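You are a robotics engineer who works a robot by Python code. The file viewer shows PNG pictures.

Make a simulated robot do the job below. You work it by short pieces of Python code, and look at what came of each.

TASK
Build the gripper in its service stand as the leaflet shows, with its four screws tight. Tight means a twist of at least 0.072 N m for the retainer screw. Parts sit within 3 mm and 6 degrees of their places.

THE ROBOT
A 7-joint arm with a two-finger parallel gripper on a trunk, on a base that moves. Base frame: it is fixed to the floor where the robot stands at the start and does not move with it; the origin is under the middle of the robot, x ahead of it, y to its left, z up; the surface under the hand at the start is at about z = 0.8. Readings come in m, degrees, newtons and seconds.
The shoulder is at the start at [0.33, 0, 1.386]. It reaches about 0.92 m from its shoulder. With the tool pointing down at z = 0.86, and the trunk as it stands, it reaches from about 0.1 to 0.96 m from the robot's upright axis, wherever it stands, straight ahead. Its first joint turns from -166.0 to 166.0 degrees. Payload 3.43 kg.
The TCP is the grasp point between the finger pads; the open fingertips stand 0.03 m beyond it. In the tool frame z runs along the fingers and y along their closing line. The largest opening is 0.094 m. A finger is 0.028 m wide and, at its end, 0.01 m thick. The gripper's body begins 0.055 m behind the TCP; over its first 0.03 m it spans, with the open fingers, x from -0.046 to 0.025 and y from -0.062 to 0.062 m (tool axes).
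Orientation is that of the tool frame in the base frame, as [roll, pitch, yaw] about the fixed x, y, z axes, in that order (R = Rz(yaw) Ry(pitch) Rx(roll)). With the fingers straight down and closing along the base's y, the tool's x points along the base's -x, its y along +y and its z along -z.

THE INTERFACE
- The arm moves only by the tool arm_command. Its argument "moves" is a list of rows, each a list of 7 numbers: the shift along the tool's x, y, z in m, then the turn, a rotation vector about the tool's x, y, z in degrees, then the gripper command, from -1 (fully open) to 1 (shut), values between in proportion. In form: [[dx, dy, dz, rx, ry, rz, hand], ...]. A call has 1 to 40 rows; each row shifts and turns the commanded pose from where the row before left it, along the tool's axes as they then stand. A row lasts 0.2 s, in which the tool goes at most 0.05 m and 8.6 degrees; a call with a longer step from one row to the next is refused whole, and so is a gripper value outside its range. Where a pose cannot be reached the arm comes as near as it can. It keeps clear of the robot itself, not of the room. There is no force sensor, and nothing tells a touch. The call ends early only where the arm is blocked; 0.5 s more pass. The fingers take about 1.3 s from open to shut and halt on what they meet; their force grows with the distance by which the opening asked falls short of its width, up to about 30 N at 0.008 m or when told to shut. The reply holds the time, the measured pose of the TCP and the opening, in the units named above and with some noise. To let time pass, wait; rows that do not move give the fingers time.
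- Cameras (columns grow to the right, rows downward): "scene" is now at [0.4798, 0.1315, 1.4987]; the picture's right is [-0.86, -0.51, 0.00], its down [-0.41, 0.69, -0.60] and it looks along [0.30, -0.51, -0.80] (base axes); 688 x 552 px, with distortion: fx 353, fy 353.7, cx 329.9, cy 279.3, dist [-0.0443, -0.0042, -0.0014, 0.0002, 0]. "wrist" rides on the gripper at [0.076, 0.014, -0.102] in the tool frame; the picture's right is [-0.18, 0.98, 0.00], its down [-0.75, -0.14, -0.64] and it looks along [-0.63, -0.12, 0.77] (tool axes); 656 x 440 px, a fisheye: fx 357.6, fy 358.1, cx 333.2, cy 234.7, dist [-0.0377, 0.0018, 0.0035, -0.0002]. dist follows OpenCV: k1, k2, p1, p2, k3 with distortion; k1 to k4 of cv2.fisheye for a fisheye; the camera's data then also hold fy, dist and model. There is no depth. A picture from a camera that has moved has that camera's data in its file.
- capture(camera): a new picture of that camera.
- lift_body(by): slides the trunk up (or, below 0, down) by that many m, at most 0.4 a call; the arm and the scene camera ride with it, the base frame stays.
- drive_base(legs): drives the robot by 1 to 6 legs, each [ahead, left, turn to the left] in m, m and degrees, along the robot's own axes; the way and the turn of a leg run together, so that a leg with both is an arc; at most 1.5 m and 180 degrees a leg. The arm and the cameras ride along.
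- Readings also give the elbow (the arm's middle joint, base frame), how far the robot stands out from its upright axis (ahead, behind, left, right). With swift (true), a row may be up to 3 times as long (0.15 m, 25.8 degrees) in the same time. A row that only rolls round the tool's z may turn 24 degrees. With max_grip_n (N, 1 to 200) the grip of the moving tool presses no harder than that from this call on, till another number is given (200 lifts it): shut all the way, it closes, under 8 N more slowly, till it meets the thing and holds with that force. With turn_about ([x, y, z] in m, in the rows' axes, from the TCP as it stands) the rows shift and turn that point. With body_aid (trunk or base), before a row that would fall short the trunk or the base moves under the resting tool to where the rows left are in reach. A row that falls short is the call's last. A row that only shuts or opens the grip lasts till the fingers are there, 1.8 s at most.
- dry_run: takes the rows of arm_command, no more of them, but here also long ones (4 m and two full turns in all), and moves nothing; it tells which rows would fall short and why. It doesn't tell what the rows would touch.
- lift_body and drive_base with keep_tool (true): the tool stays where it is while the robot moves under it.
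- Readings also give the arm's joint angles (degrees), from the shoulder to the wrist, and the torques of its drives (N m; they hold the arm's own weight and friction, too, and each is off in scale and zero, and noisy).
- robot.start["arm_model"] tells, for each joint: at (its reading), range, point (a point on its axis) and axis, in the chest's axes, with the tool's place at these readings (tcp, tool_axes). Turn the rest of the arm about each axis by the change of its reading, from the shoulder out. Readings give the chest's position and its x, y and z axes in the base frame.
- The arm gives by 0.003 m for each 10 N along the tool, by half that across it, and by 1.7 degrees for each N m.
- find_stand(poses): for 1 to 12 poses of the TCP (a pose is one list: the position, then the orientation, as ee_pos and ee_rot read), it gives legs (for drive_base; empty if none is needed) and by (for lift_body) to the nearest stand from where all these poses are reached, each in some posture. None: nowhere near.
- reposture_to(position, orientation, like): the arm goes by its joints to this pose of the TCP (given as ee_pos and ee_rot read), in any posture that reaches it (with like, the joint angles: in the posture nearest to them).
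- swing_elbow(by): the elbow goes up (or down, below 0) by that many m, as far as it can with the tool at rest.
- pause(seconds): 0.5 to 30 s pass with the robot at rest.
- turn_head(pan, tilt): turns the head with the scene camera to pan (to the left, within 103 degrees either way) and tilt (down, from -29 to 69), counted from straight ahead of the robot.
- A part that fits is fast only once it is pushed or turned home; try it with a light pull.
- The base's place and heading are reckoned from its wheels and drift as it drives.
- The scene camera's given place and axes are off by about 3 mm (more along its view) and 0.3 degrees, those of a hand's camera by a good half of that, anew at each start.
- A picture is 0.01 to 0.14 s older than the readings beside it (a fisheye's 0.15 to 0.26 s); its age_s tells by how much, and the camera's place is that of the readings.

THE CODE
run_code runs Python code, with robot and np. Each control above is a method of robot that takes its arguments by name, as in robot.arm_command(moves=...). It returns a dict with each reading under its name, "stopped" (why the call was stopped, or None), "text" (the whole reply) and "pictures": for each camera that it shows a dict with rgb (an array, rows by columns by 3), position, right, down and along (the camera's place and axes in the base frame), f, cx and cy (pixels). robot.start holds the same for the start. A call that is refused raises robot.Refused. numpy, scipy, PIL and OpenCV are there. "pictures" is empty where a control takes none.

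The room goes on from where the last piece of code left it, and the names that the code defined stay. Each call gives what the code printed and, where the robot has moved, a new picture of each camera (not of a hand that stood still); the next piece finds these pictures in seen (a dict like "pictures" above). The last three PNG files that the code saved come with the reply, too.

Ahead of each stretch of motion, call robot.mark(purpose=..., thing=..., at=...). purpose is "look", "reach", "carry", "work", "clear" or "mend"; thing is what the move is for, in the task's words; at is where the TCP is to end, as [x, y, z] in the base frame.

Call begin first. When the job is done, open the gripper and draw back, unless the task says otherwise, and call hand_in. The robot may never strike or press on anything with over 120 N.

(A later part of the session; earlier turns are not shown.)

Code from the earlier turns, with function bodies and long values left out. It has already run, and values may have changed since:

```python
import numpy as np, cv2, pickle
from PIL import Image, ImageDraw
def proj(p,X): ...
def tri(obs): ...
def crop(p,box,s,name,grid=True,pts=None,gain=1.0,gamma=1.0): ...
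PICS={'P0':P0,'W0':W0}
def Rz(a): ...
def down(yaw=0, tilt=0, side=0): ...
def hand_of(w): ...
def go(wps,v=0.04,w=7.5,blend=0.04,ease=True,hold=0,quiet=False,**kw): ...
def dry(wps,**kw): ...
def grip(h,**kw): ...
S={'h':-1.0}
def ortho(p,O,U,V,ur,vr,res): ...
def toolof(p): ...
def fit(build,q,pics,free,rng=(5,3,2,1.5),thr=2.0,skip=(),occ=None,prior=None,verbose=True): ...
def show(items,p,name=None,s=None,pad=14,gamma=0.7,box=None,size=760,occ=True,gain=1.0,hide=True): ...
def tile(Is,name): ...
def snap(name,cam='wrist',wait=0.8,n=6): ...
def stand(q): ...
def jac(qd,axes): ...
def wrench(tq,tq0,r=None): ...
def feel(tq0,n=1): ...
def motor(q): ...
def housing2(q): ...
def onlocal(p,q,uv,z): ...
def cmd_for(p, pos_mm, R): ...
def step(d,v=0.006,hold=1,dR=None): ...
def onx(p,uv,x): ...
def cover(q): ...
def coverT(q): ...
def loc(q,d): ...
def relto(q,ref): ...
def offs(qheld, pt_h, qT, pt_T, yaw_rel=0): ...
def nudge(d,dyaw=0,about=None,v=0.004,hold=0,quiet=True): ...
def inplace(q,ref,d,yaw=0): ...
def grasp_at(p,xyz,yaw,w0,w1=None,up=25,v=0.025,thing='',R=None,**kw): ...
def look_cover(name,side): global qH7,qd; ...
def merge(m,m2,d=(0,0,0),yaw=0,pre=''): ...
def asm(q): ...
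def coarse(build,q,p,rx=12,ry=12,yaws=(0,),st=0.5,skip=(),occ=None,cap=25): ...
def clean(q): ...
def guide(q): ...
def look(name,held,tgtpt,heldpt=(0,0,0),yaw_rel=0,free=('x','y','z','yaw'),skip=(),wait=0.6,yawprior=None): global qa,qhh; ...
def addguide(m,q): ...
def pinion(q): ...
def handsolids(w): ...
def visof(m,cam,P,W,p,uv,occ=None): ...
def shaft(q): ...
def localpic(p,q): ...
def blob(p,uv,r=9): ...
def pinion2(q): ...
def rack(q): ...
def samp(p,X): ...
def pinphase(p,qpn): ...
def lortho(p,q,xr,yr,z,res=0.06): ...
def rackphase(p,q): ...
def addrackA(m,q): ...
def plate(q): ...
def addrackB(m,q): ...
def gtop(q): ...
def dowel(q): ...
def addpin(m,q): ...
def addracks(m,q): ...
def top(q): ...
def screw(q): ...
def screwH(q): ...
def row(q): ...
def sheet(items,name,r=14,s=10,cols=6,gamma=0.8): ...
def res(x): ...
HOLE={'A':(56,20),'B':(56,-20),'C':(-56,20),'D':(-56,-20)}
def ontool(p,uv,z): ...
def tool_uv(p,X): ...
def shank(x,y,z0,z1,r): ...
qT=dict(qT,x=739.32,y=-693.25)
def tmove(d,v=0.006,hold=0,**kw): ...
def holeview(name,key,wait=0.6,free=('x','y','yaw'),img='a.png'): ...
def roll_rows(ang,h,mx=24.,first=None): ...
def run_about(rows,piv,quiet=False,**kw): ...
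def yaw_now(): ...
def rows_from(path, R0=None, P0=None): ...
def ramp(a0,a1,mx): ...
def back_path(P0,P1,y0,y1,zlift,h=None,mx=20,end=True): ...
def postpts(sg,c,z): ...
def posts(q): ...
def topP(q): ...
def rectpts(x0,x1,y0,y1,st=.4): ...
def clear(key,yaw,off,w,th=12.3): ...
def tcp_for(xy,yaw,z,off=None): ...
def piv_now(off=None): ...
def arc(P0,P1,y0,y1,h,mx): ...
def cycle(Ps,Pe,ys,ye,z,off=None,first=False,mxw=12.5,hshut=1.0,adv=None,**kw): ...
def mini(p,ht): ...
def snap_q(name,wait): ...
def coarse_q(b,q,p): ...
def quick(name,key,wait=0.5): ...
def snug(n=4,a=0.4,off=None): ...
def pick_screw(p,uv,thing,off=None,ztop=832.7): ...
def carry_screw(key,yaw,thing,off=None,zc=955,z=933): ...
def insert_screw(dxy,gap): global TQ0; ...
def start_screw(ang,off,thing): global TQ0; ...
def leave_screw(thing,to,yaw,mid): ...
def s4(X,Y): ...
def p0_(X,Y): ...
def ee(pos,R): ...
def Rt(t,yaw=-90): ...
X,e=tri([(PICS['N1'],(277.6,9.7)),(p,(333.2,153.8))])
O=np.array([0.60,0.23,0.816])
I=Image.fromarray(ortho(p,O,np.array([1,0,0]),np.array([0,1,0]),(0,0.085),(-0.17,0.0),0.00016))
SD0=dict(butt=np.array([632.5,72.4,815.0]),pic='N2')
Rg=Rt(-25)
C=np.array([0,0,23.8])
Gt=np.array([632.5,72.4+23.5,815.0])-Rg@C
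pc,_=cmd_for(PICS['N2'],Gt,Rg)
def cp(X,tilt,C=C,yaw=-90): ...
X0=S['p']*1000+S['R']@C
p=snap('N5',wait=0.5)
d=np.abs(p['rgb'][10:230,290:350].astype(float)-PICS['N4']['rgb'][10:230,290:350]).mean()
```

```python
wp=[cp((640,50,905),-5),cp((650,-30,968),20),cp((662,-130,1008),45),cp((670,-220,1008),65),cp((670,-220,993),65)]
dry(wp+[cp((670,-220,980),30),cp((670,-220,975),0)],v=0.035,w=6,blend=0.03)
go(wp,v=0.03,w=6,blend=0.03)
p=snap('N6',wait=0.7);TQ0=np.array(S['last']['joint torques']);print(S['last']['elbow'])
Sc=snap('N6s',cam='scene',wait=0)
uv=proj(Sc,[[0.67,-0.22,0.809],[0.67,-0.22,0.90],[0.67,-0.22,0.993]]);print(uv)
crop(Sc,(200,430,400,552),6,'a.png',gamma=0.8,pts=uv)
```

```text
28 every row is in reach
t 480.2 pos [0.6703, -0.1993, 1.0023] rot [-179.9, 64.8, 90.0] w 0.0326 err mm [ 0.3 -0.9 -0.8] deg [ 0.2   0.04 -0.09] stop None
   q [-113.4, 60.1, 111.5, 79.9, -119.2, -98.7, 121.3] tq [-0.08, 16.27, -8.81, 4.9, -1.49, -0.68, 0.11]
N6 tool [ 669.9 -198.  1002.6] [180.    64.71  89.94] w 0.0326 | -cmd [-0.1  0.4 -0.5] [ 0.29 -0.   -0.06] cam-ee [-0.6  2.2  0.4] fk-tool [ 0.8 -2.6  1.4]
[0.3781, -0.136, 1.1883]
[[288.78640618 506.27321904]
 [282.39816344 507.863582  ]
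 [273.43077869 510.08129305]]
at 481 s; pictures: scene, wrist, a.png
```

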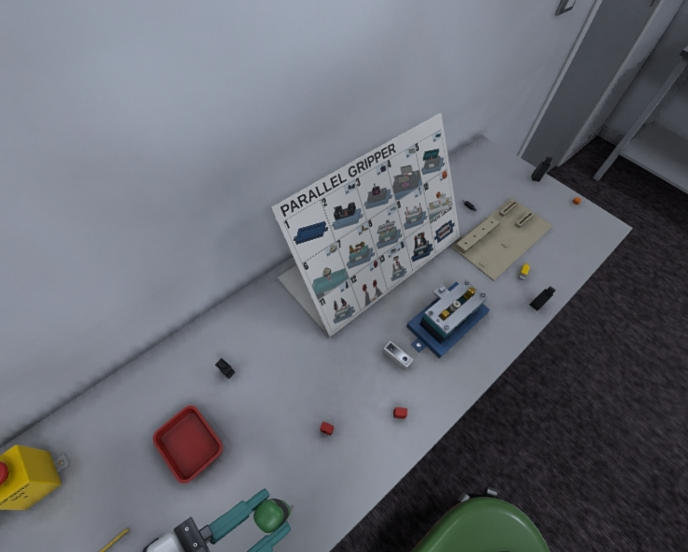

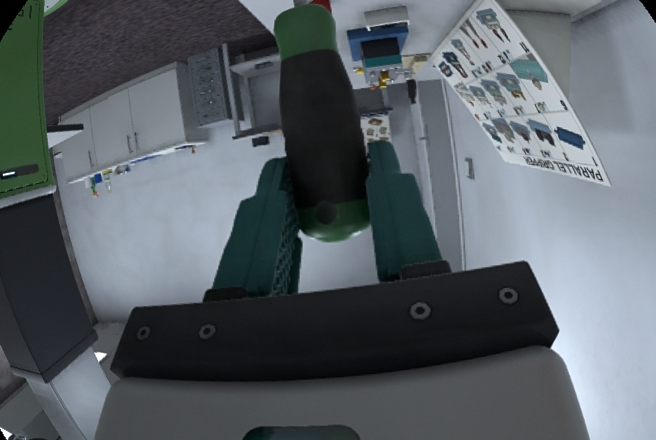

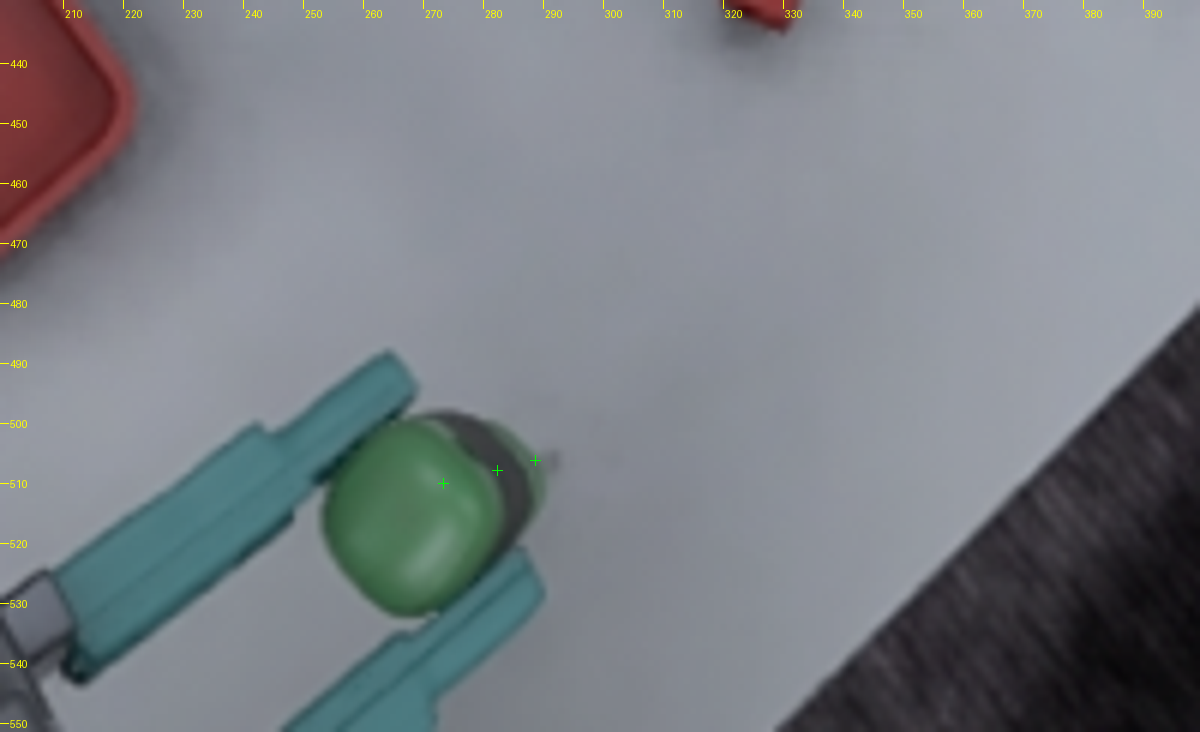

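```python
F,e=step([0,0,-7],v=0.004)
for i in range(6):
    if F[2]>4.5: break
    F,e=step([0,0,-1.5],v=0.004)
print(S['p']*1000+S['R']@C)
```

```text
cmd [ 670.  -198.4  996.1] ee-cmd [ 0.7 -1.2 -1.2] w 0.0326 F [ 0.5  1.7 -0.3] M [-0.29  0.08 -0.14]
cmd [ 670.  -198.4  994.6] ee-cmd [ 1.9  0.8 -1.3] w 0.0326 F [-1.3 -0.6 -1.4] M [-0.14 -0.14  0.26]
cmd [ 670.  -198.4  993.1] ee-cmd [ 0.5  1.  -2.9] w 0.0326 F [-0.7 -0.4  1.1] M [ 0.25 -0.05  0.21]
cmd [ 670.  -198.4  991.6] ee-cmd [ 1.  -0.7 -0.4] w 0.0326 F [-1.3 -0.5  4.5] M [ 0.32 -0.12  0.33]
cmd [ 670.  -198.4  990.1] ee-cmd [0.6 0.6 1.8] w 0.0326 F [-1.4  0.   8.4] M [ 0.17 -0.02  0.31]
[ 670. -220.  980.]
at 484 s; pictures: scene, wrist
```

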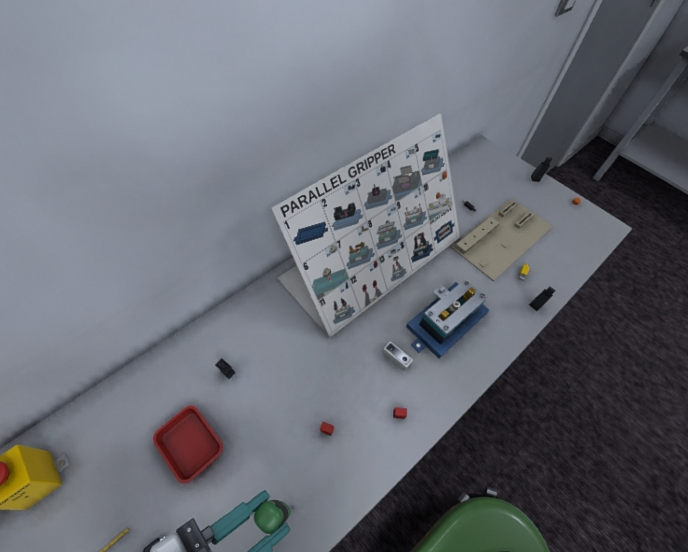

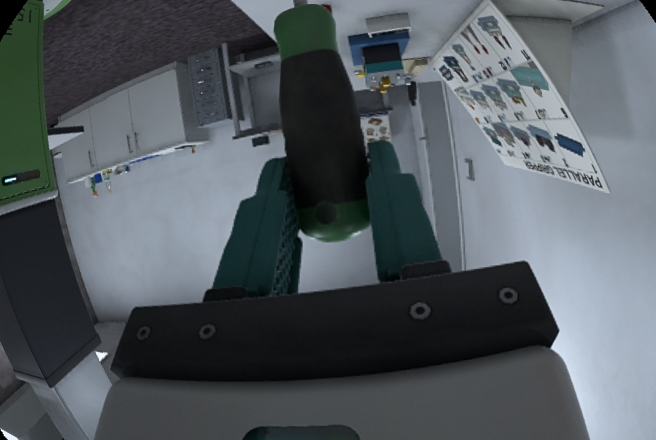

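```python
robot.mark(purpose='work',thing='screwdriver',at=cp((670,-220,972),0)[0].tolist())
def pivot(t0,t1,z0,z1,xy=(670,-220),n=None,C=C,**kw):
    n=n or max(2,int(abs(t1-t0)/4))
    wps=[cp((*xy,z0+(z1-z0)*u),t0+(t1-t0)*u,C) for u in np.linspace(0,1,n+1)[1:]]
    return go(wps,v=0.004,w=4.5,blend=0,**kw)
r=pivot(65,40,980,978.8,max_grip_n=12)
p=snap('N7',wait=0.5);Sc=snap('N7s',cam='scene',wait=0)
def axis_pts(p,ang,c=(0,0,23.8),ds=(-23.5,0,60,84,184)):
    d=np.array([np.sin(np.radians(ang)),0,np.cos(np.radians(ang))]);return tool_uv(p,[np.array(c)+d*s for s in ds])
tile([crop(PICS['N6'],(240,0,420,260),3.2,None,gamma=0.6,pts=axis_pts(PICS['N6'],65)),crop(p,(240,0,420,260),3.2,None,gamma=0.6,pts=axis_pts(p,40))],'a.png')
```

```text
t 486.0 pos [0.6714, -0.2047, 0.9977] rot [179.9, 40.3, 89.8] w 0.0324 err mm [1.4 0.  0.7] deg [-0.3  -0.08 -0.14] stop None
   q [-116.4, 66.9, 112.0, 96.8, -102.6, -84.4, 110.4] tq [-0.19, 15.1, -8.3, 3.78, -0.85, -0.3, 0.05]
N7 tool [ 670.9 -203.1  997.6] [179.89  40.19  89.86] w 0.0319 | -cmd [0.9 1.6 0.5] [-0.19 -0.09 -0.07] cam-ee [-1.1  2.5 -0.3] fk-tool [-1.2 -1.2  0.9]
at 486 s; pictures: scene, wrist, a.png
```

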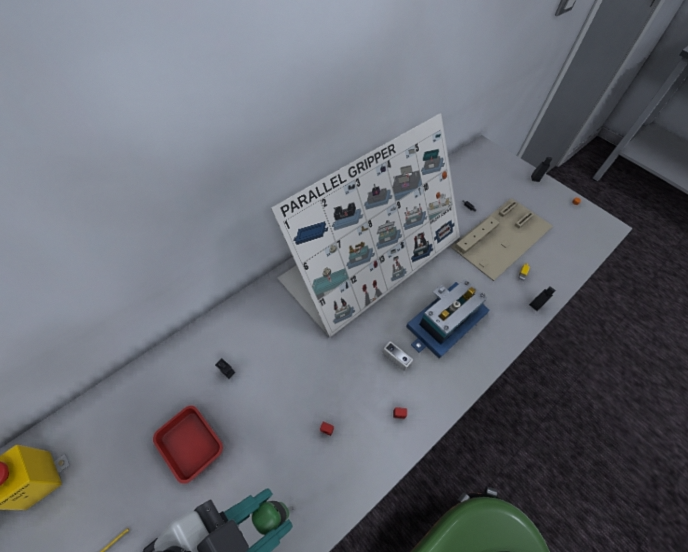

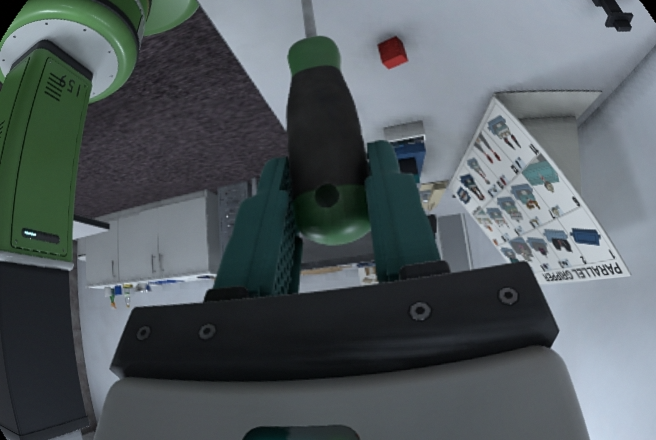

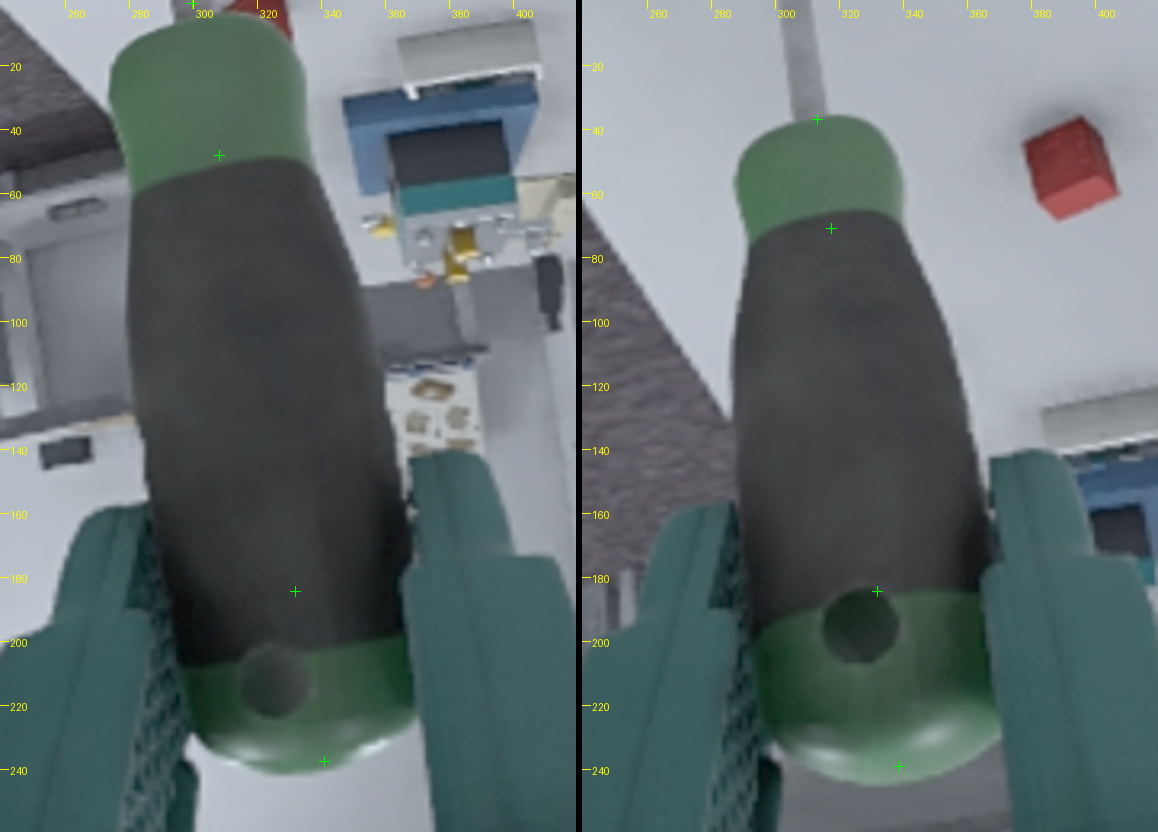

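```python
r=pivot(40,18,978.8,976.8)
p=snap('N8',wait=0.5);I1=crop(p,(240,0,420,280),3.2,None,gamma=0.6,pts=axis_pts(p,18))
if r['width']>0.029:
    r=pivot(18,0,976.8,971.5)
    p=snap('N9',wait=0.5)
tile([I1,crop(p,(240,0,420,280),3.2,None,gamma=0.6,pts=axis_pts(p,0,ds=(-33,0,50,74,174)))],'a.png');print(S['last']['joint torques'])
```

```text
t 488.3 pos [0.6695, -0.2127, 0.9994] rot [-179.9, 18.1, 90.1] w 0.0314 err mm [-0.5 -0.1 -0. ] deg [-0.1   0.09  0.07] stop None
   q [-115.5, 73.5, 112.9, 113.1, -83.8, -76.3, 91.6] tq [0.68, 14.08, -8.79, 3.92, -1.02, -0.13, 0.03]
N8 tool [ 669.7 -211.4  999.4] [-180.     17.98   90.  ] w 0.0314 | -cmd [-0.3  1.3 -0. ] [ 0.02  0.   -0.  ] cam-ee [0.2 2.6 0. ] fk-tool [ 1.6 -1.2  0.5]
t 490.1 pos [0.67, -0.2211, 0.9983] rot [-179.9, 0.4, 90.1] w 0.0315 err mm [ 0.  -1.1  3. ] deg [-0.4  0.1  0.1] stop None
   q [-110.6, 76.2, 114.0, 124.2, -65.0, -78.9, 72.0] tq [-0.23, 13.49, -6.41, 2.97, -0.06, -0.08, 0.05]
N9 tool [ 670.6 -220.7  998.5] [179.97   0.25  90.07] w 0.0315 | -cmd [ 0.6 -0.7  3.2] [-0.25 -0.03  0.07] cam-ee [1.3 0.6 0.4] fk-tool [ 2.2 -0.4  0.3]
[0.0, 13.08, -6.82, 2.48, -0.19, 0.0, 0.1]
at 491 s; pictures: scene, wrist, a.png
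```

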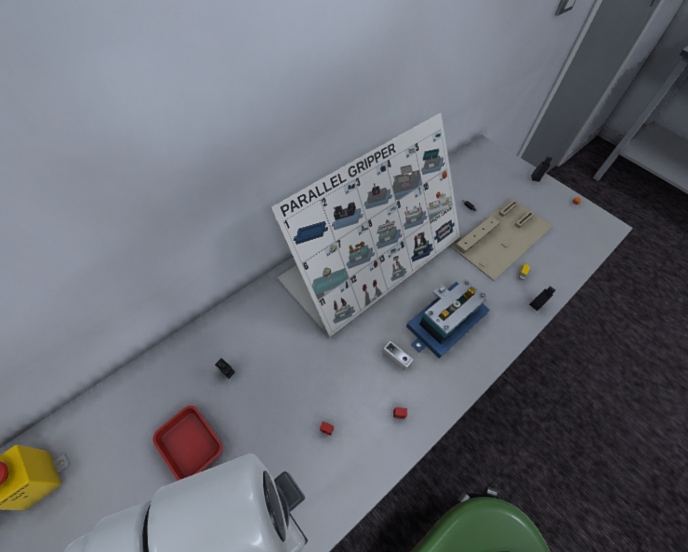

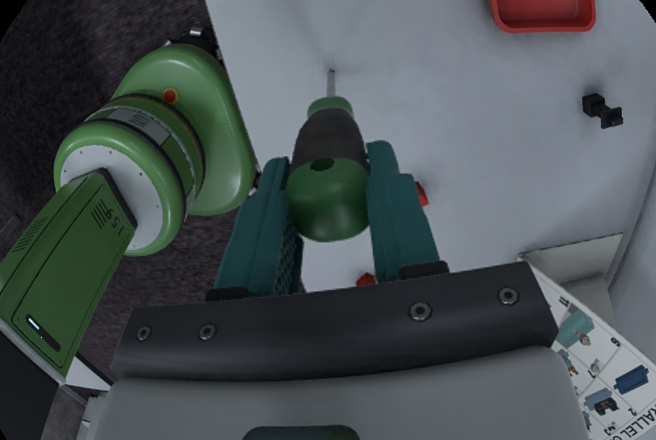

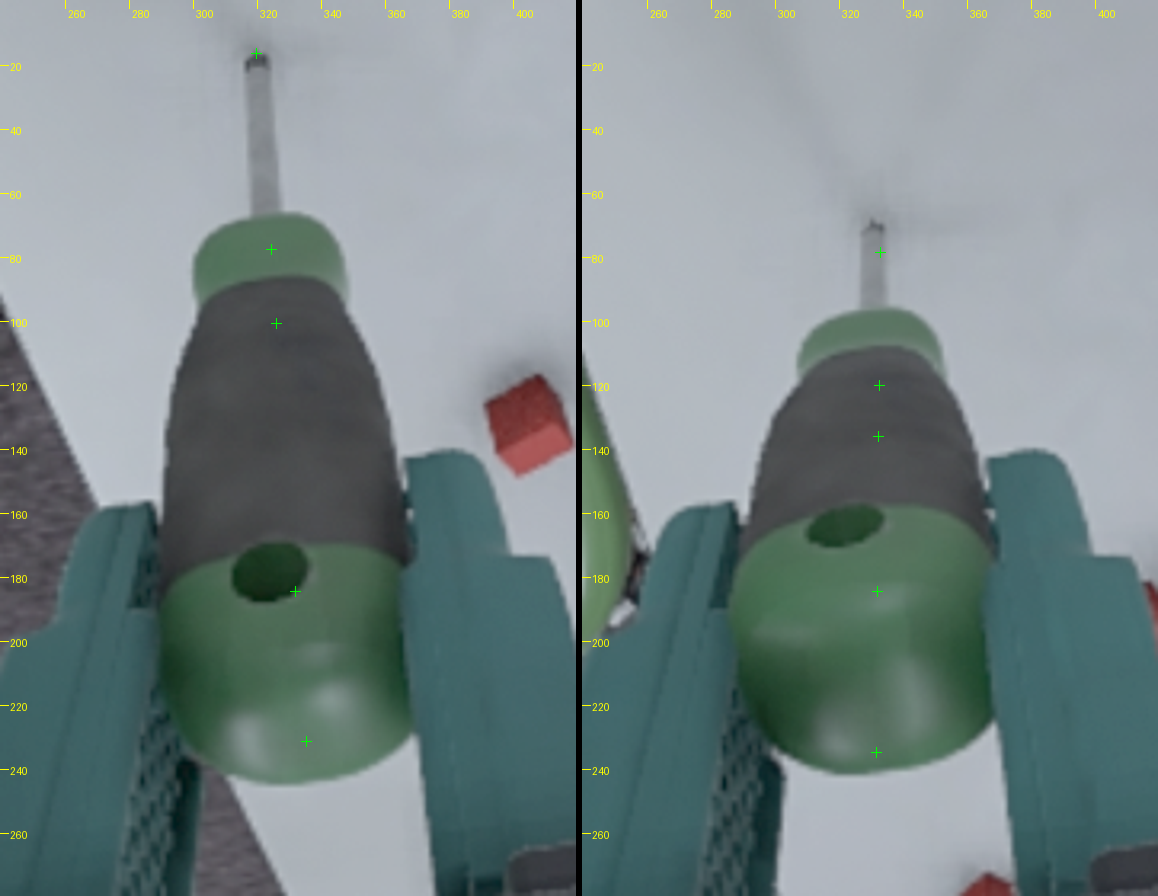

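```python
p=PICS['N9'];t,R=toolof(p)
zt=t[2]*1000-799.5;print(zt)
print('tip',ontool(p,(330.5,69.0),zt).round(2))
# handle model from the pick picture: hole position relative to butt
X,e=tri([(PICS['N1'],(276.7,9.3)),(PICS['N2'],(333.2,153.8)),(PICS['N3'],(325,212))]);print('hole',(X*1000).round(1),e)
for L in(205,207): print('hole now',ontool(p,(321.7,163.8),zt-L+(X[1]*1000-72.4)).round(2))
crop(p,(310,55,350,105),18,'a.png',gamma=0.8)
```

```text
199.02057851162135
tip [  8.65  -0.24 199.02]
hole [630.   87.8 832.7] [array([-0.4,  0.3]), array([-0.3, -0.2]), array([ 1.2, -0.3])]
hole now [18.17 -0.29  9.41]
hole now [ 1.923e+01 -1.000e-02  7.410e+00]
at 491 s; pictures: a.png
```

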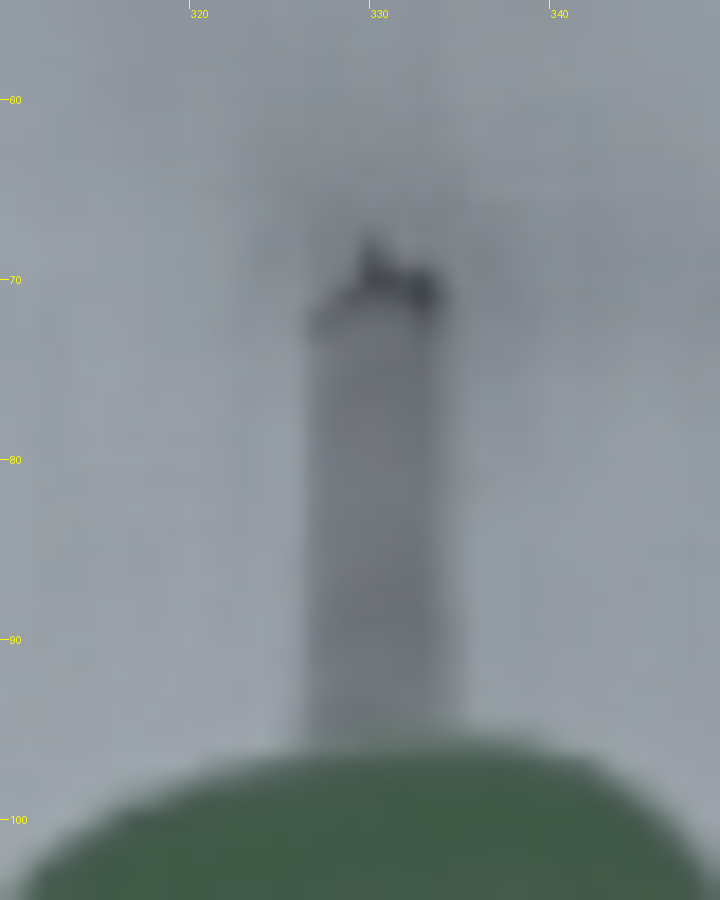

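```python
tmove((7.8,0,1.5),v=0.002,hold=1)
p=snap('N10',wait=0.4);t,R=toolof(p);zt=t[2]*1000-799.5
I1=crop(p,(310,55,350,105),14,None,gamma=0.8,pts=tool_uv(p,[(0,0,zt),(0,0,zt-60)]))
r=grip(1.0,max_grip_n=200)
p=snap('N11',wait=0.4);t,R=toolof(p);zt=t[2]*1000-799.5;print(zt)
tile([I1,crop(p,(310,55,350,105),14,None,gamma=0.8,pts=tool_uv(p,[(0,0,zt),(0,0,zt-60)]))],'a.png')
```

```text
Traceback (most recent call last):
  File "code163", line 2, in <module>
    p=snap('N10',wait=0.4);t,R=toolof(p);zt=t[2]*1000-799.5
Refused: 0.4 is not a number from 0.5 to 30
at 492 s; pictures: scene, wrist
```

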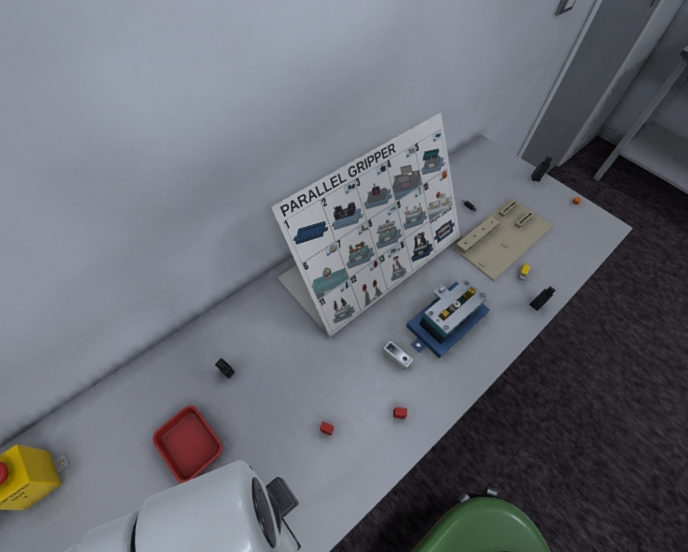

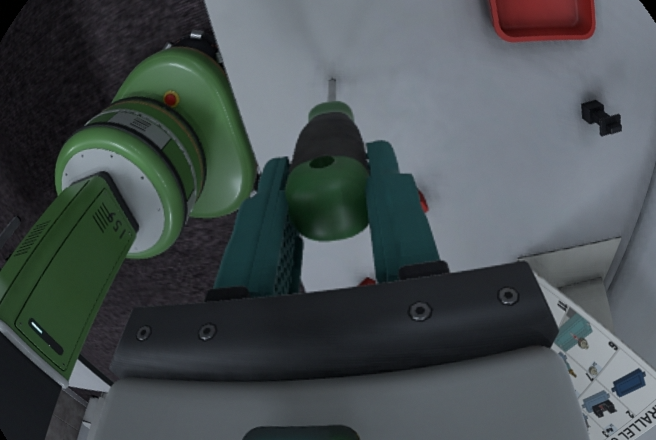

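```python
p=snap('N10',wait=0.5);t,R=toolof(p);zt=t[2]*1000-799.5
I1=crop(p,(312,60,352,105),14,None,gamma=0.8,pts=tool_uv(p,[(0,0,zt),(0,0,zt-60)]))
r=grip(1.0,max_grip_n=200)
p=snap('N11',wait=0.5);t,R=toolof(p);zt=t[2]*1000-799.5;print(zt)
tile([I1,crop(p,(312,60,352,105),14,None,gamma=0.8,pts=tool_uv(p,[(0,0,zt),(0,0,zt-60)]))],'a.png')
```

```text
N10 tool [ 670.8 -211.3  998.1] [179.98   0.2   90.02] w 0.0315 | -cmd [0.8 0.9 4.3] [-0.2  -0.02  0.02] cam-ee [-1.4  0.8  0.8] fk-tool [ 1.7 -0.9  0.1]
t 493.1 pos [0.6713, -0.2111, 0.9977] rot [180.0, 0.2, 90.1] w 0.0313 err mm [1.3 1.1 3.9] deg [-0.2 -0.   0.1] stop None
   q [-111.2, 76.6, 113.9, 123.2, -65.4, -78.1, 73.8] tq [-0.02, 12.67, -5.44, 2.35, -0.09, 0.01, 0.12]
N11 tool [ 670.9 -210.4  997.8] [1.7992e+02 1.6000e-01 9.0050e+01] w 0.0313 | -cmd [0.9 1.8 4. ] [-0.16 -0.08  0.05] cam-ee [-0.7  1.3  0.1] fk-tool [ 1.5 -1.5  0.4]
198.25246359131484
at 494 s; pictures: scene, wrist, a.png
```

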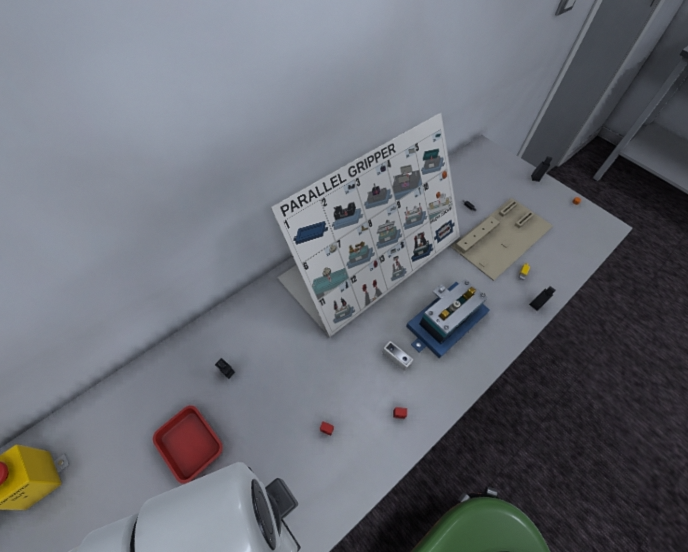

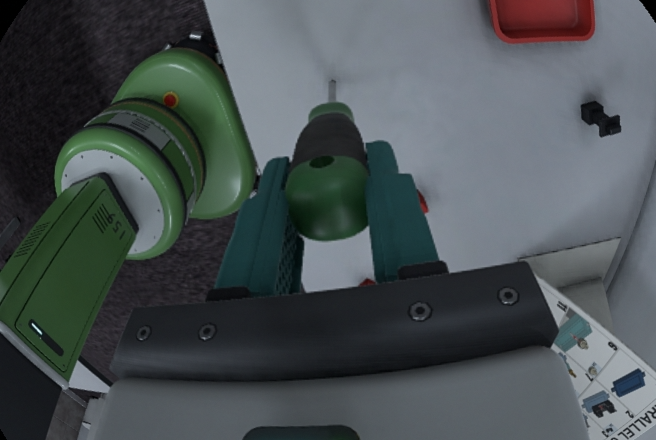

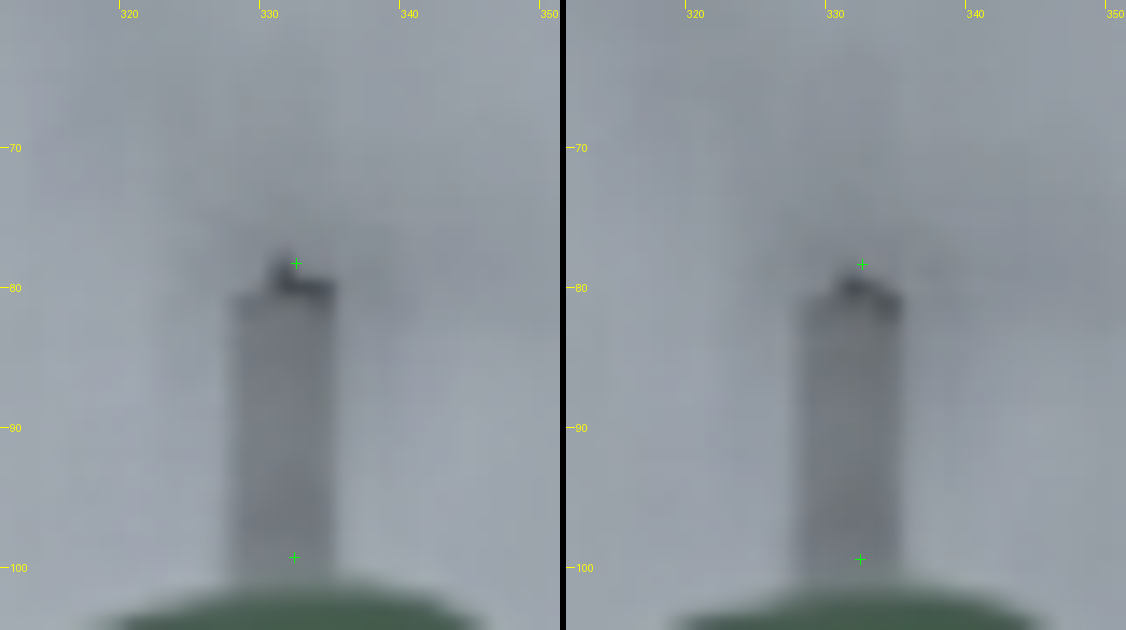

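```python
LT=198.3
robot.mark(purpose='carry',thing='screwdriver',at=[0.755,-0.628,1.075])
p0=S['p'].copy()
wp=[(p0+[0,0,0.025],None),((0.69,-0.29,1.095),down(-65)),((0.735,-0.52,1.115),down(15)),((0.755,-0.628,1.112),down(45)),((0.755,-0.628,1.098),None)]
dry(wp,v=0.035,w=8.4,blend=0.03)
go(wp,v=0.03,w=8.4,blend=0.03)
p=snap('O1');print(S['last']['elbow'])
q=coarse(top,qT,p,16,16,yaws=(-1,0,1),st=1.0);q=fit(top,q,[p],['x','y','z','yaw'],rng=(3,2,1.5))
show((top,q),p,'a.png',size=900)
```

```text
19 every row is in reach
t 498.0 pos [0.7558, -0.6276, 1.0959] rot [179.8, 0.2, -134.9] w 0.0313 err mm [ 0.8  0.4 -2.1] deg [0.28 0.   0.1 ] stop None
   q [-26.8, 72.3, 92.9, 122.5, -73.4, -97.4, -139.0] tq [-0.63, 14.44, -9.49, 3.53, -1.04, 0.04, 0.09]
O1 tool [ 756.9 -627.6 1096.5] [ 1.7979e+02  1.6000e-01 -1.3499e+02] w 0.0313 | -cmd [ 1.9  0.4 -1.5] [0.26 0.04 0.01] cam-ee [ 2.5 -0.4  0.6] fk-tool [-0.  -0.1  0.3]
[0.807, -0.3037, 1.2682]
coarse 3.88 {'x': 739.3, 'y': -691.2, 'yaw': -89.3}
x=738.85(0.12) y=-690.83(0.09) z=863.59(0.53) yaw=-89.82(0.09) | n,mad [(290, 0.18)]
at 499 s; pictures: scene, wrist, a.png
```

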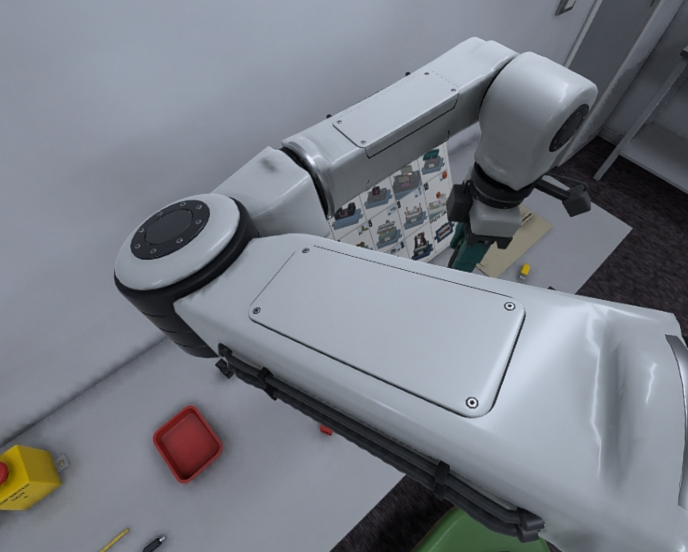

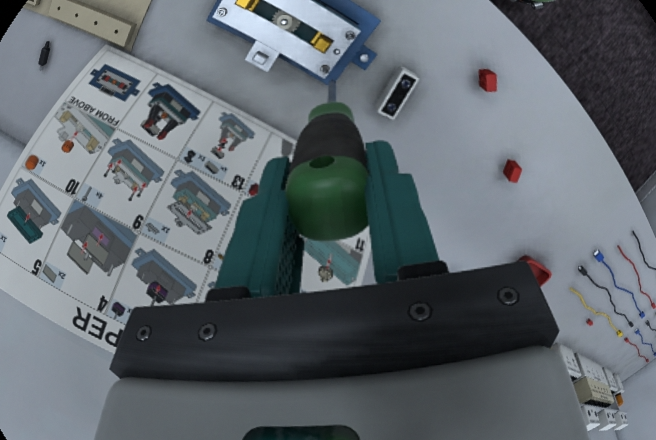

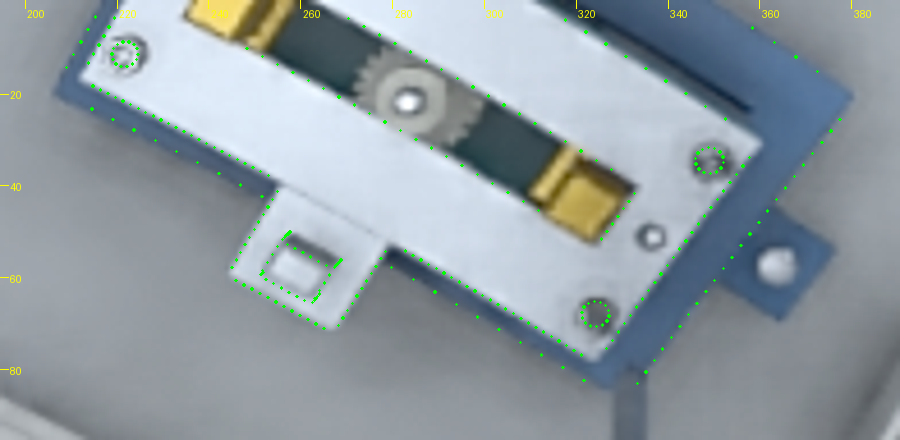

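```python
qT=dict(qT,x=q['x'],y=q['y'],z=863.4,yaw=q['yaw'])
def sview(name,key,hz=14.0,wait=0.6,img='a.png',tip=None):
    p=snap_q(name,wait);q=coarse_q(top,qT,p);q=fit(top,q,[p],['x','y','yaw'],rng=(2,1.5),verbose=False,skip=('h',));t,R=toolof(p)
    ht=R.T@(loc(q,(*HOLE[key],hz))-t*1000);r=S['last']
    print(name,'head top in tool',ht.round(2),'ee-cmd',((np.array(r['ee_pos'])-S['p'])*1000).round(1),'z',r['ee_pos'][2],'q7',r['joint angles'][6],'tq',r['joint torques'],'w',r['width'])
    I=crop(p,(316,62,348,98),16,img,gamma=0.8,pts=[tool_uv(p,ht)])
    return p,q,ht,I
I0=crop(p,(316,62,348,98),16,None,gamma=0.8,pts=[tool_uv(p,(0,0,LT))])
TIP=np.array([-1.5,-0.5,LT])
X=loc(qT,(*HOLE['C'],14));R=down(68)
pc,_=cmd_for(p,X+[0,0,4]-R@TIP,R);print(pc)
go([(pc+[0,0,0.004],R),(pc,R)],v=0.006,w=8)
p,q,ht,I=sview('O2','C');TQ0=np.array(S['last']['joint torques'])
tile([I0,I],'a.png')
```

```text
[ 0.75579124 -0.63637321  1.08119083]
t 500.2 pos [0.7558, -0.6362, 1.0801] rot [-179.8, 0.0, -111.9] w 0.0313 err mm [ 0.   0.2 -1.1] deg [-0.07 -0.19  0.1 ] stop None
   q [-26.4, 68.0, 92.5, 121.2, -69.6, -99.2, -160.6] tq [0.33, 13.79, -9.55, 3.56, -1.03, 0.01, 0.11]
O2 head top in tool [ -1.19  -0.52 202.99] ee-cmd [-0.1  0.1 -1. ] z 1.0802 q7 -160.5 tq [0.13, 14.22, -9.43, 4.07, -1.02, 0.02, 0.1] w 0.0313
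at 501 s; pictures: scene, wrist, a.png
```

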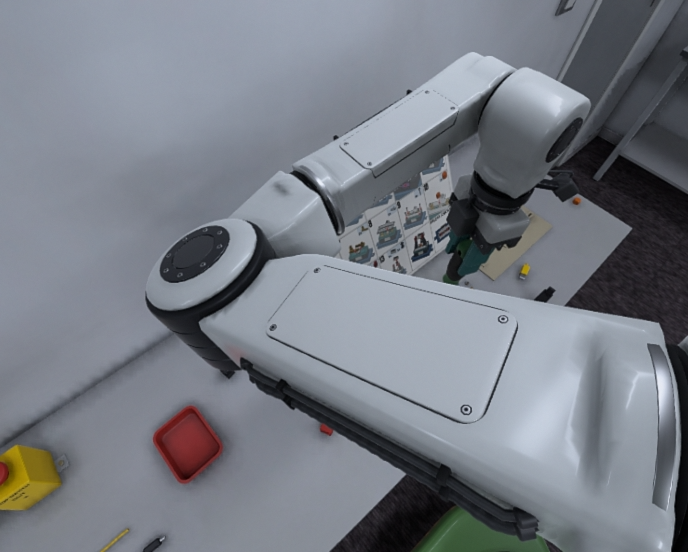

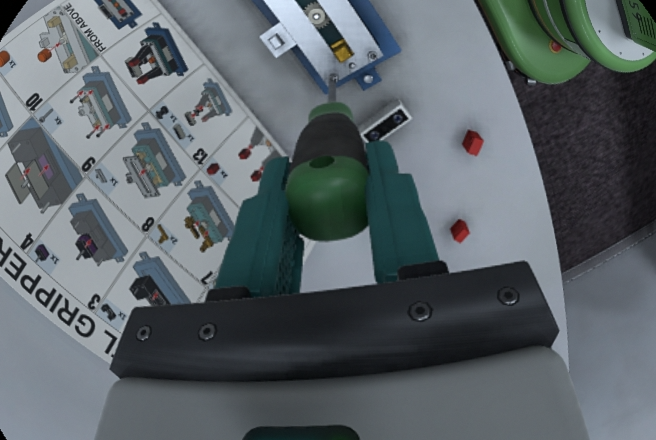

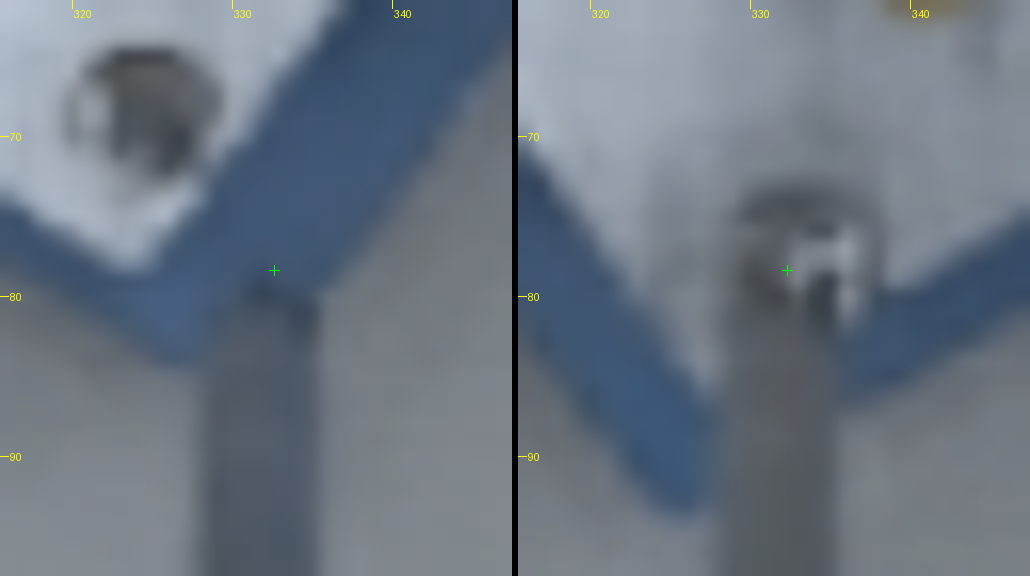

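```python
d=S['R']@np.array([0.7,1.0,0])
step([d[0],d[1],-3.0],v=0.004,hold=0)
for i in range(5):
    F,e=step([0,0,-2.5 if i else -3.5],v=0.004)
    if F[2]>6.5: break
p,q,ht,I=sview('O3','C',wait=0.5)
```

```text
cmd [ 754.6 -636.6 1078.2] ee-cmd [ 2.3 -0.6 -0.8] w 0.0313 F [-0.5  1.   1.2] M [-0.25 -0.17 -0.08]
cmd [ 754.6 -636.6 1074.7] ee-cmd [ 0.8  0.1 -1.2] w 0.0313 F [ 1.  -0.7  0.4] M [ 0.18  0.18 -0.02]
cmd [ 754.6 -636.6 1072.2] ee-cmd [ 0.6 -1.6 -0.7] w 0.0313 F [ 0.4 -1.2  1.5] M [ 0.38 -0.03  0.03]
cmd [ 754.6 -636.6 1069.7] ee-cmd [ 0.6 -1.5  1.7] w 0.0313 F [-1.   0.5  7.8] M [-0.06 -0.28 -0.02]
O3 head top in tool [ -1.22  -1.43 194.14] ee-cmd [ 0.7 -1.5  1.7] z 1.0714 q7 -160.1 tq [0.1, 12.91, -7.03, 2.84, -0.5, 0.11, 0.08] w 0.0313
at 503 s; pictures: scene, wrist, a.png
```

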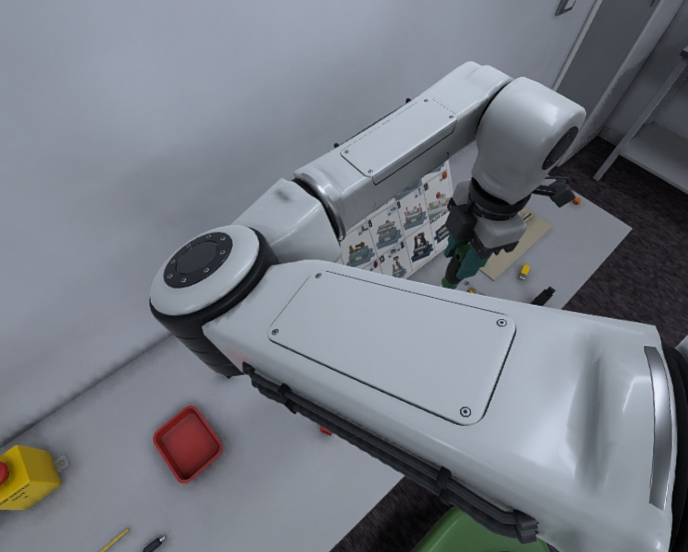

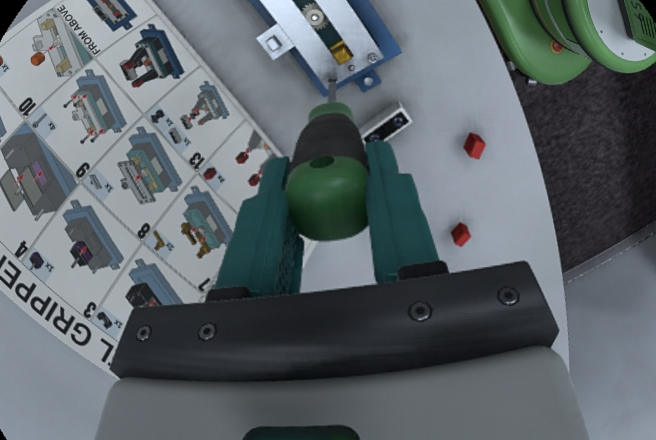

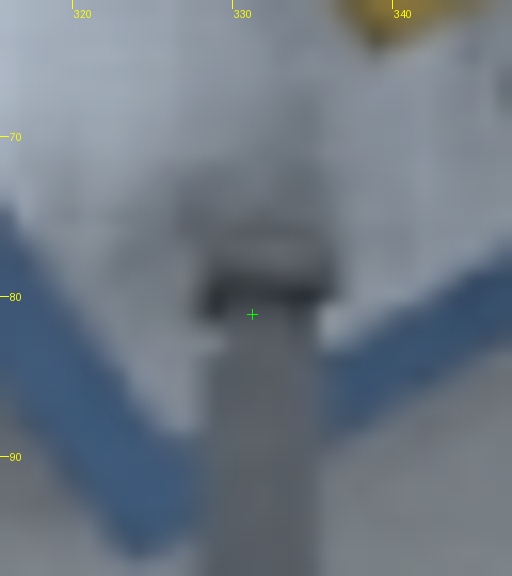

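```python
PIV=np.array([-1.5,-0.8,0])
def turn(ang,mx=23.0,dz=0,h=1.0):
    rows=roll_rows(ang,h,mx)
    try: r=run_about(rows,PIV,quiet=True)
    except robot.Refused as e:
        print('refused',e);r=run_about(rows,PIV,quiet=True,swift=True)
    print('turn',ang,'t',r['time'],'z',r['ee_pos'][2],'e',((np.array(r['ee_pos'])-S['p'])*1000).round(1),'q7',r['joint angles'][6],'tq',r['joint torques'],'w',r['width']);return r
robot.mark(purpose='work',thing='second retainer screw',at=S['p'].tolist())
r=turn(90,15);p,q,ht,I1=sview('O4','C',wait=0.5)
if abs(ht[0]+1.5)<2.5 and abs(ht[1]+0.8)<2.5:
    r=turn(225);p,q,ht,I2=sview('O5','C',wait=0.5);tile([I1,I2],'a.png')
```

```text
turn 90 t 505.1 z 1.07 e [1.  0.4 0.3] q7 -75.1 tq [0.23, 13.22, -7.84, 2.02, -0.31, 0.49, 0.08] w 0.0313
O4 head top in tool [ -2.69  -0.61 193.46] ee-cmd [1.  0.4 0.3] z 1.07 q7 -75.1 tq [0.25, 13.8, -7.92, 2.28, -0.39, 0.46, 0.1] w 0.0313
turn 225 t 508.2 z 1.0705 e [ 0.2 -0.1  0.8] q7 145.9 tq [0.54, 14.62, -7.9, 1.69, -1.0, 0.32, 0.14] w 0.0313
O5 head top in tool [  0.45  -0.89 192.9 ] ee-cmd [0.3 0.1 0.8] z 1.0705 q7 146.0 tq [0.38, 13.98, -8.23, 1.77, -0.94, 0.41, 0.11] w 0.0313
at 509 s; pictures: scene, wrist, a.png
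```

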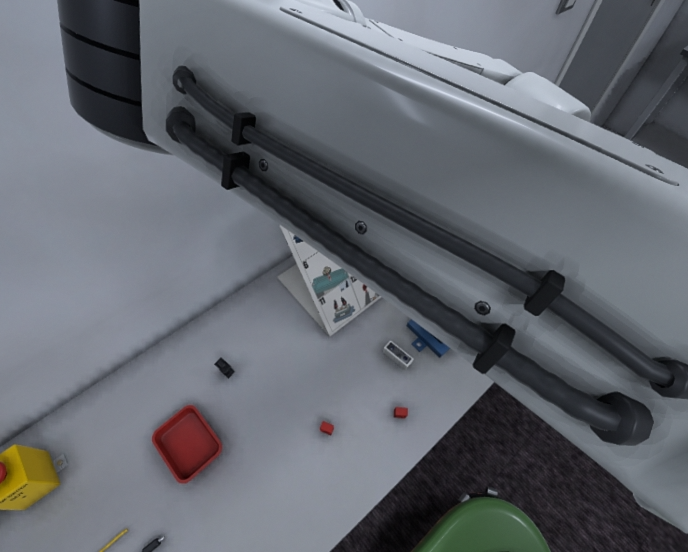

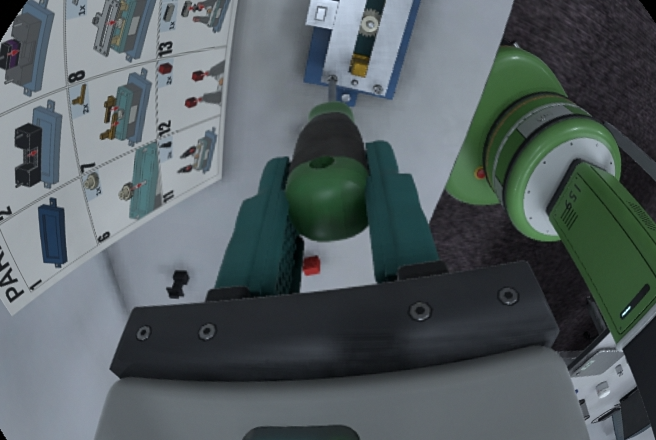

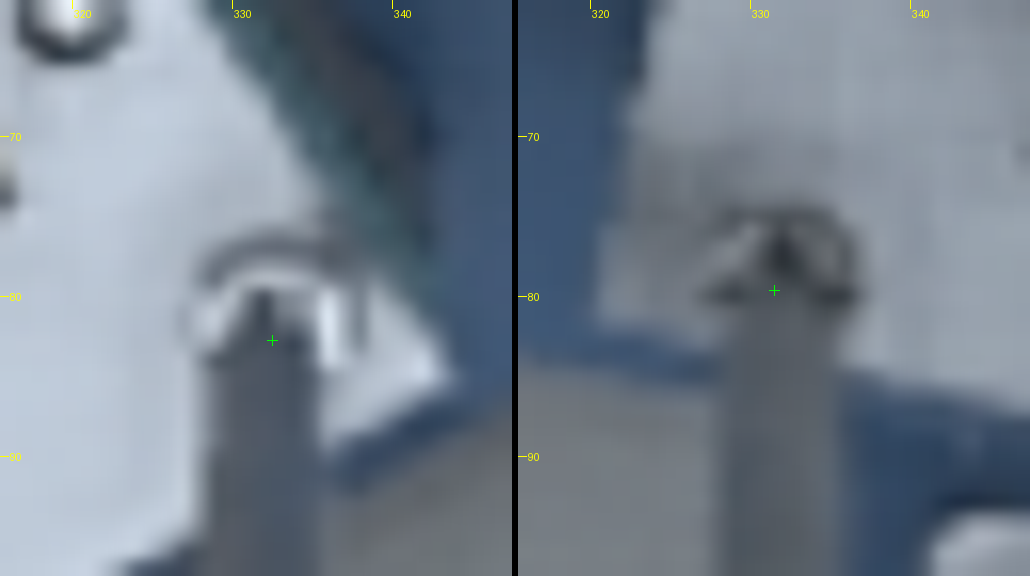

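```python
def reenter(zc,back=270,lift=9.0,dxy=(0,0)):
    z0=S['p'][2]*1000;dn=z0+lift-zc
    rows=[[0,0,-lift*.5/1000,0,0,0,1.0]]*2+roll_rows(-back,1.0,23.0)
    Rn=S['R']@Rz(-back);d=Rn.T@np.array([*dxy,0])/1000
    rows+=[[d[0],d[1],dn*.15/1000,0,0,0,1.0],[0,0,dn*.35/1000,0,0,0,1.0],[0,0,dn*.3/1000,0,0,0,1.0],[0,0,dn*.2/1000,0,0,0,1.0]]
    r=run_about([[float(v) for v in r_] for r_ in rows],PIV,quiet=True)
    print('enter t',r['time'],'z',r['ee_pos'][2],'e',((np.array(r['ee_pos'])-S['p'])*1000).round(1),'q7',r['joint angles'][6],'tq',r['joint torques']);return r
zc=1068.2
r=reenter(zc);p,q,ht,I1=sview('O6','C',wait=0.5)
if ht[2]<194.6 and np.hypot(ht[0]+1.5,ht[1]+.8)<3:
    r=turn(270);p,q,ht,I2=sview('O7','C',wait=0.5);tile([I1,I2],'a.png')
```

```text
enter t 512.7 z 1.0741 e [ 0.4 -0.2  5.9] q7 -119.7 tq [-0.4, 11.27, -3.9, 1.47, 0.24, 0.15, 0.13]
O6 head top in tool [ -3.45  -0.56 196.49] ee-cmd [ 0.4 -0.1  5.9] z 1.0741 q7 -119.7 tq [0.02, 11.96, -3.73, 1.42, 0.1, 0.05, 0.13] w 0.0313
at 513 s; pictures: scene, wrist, a.png
```

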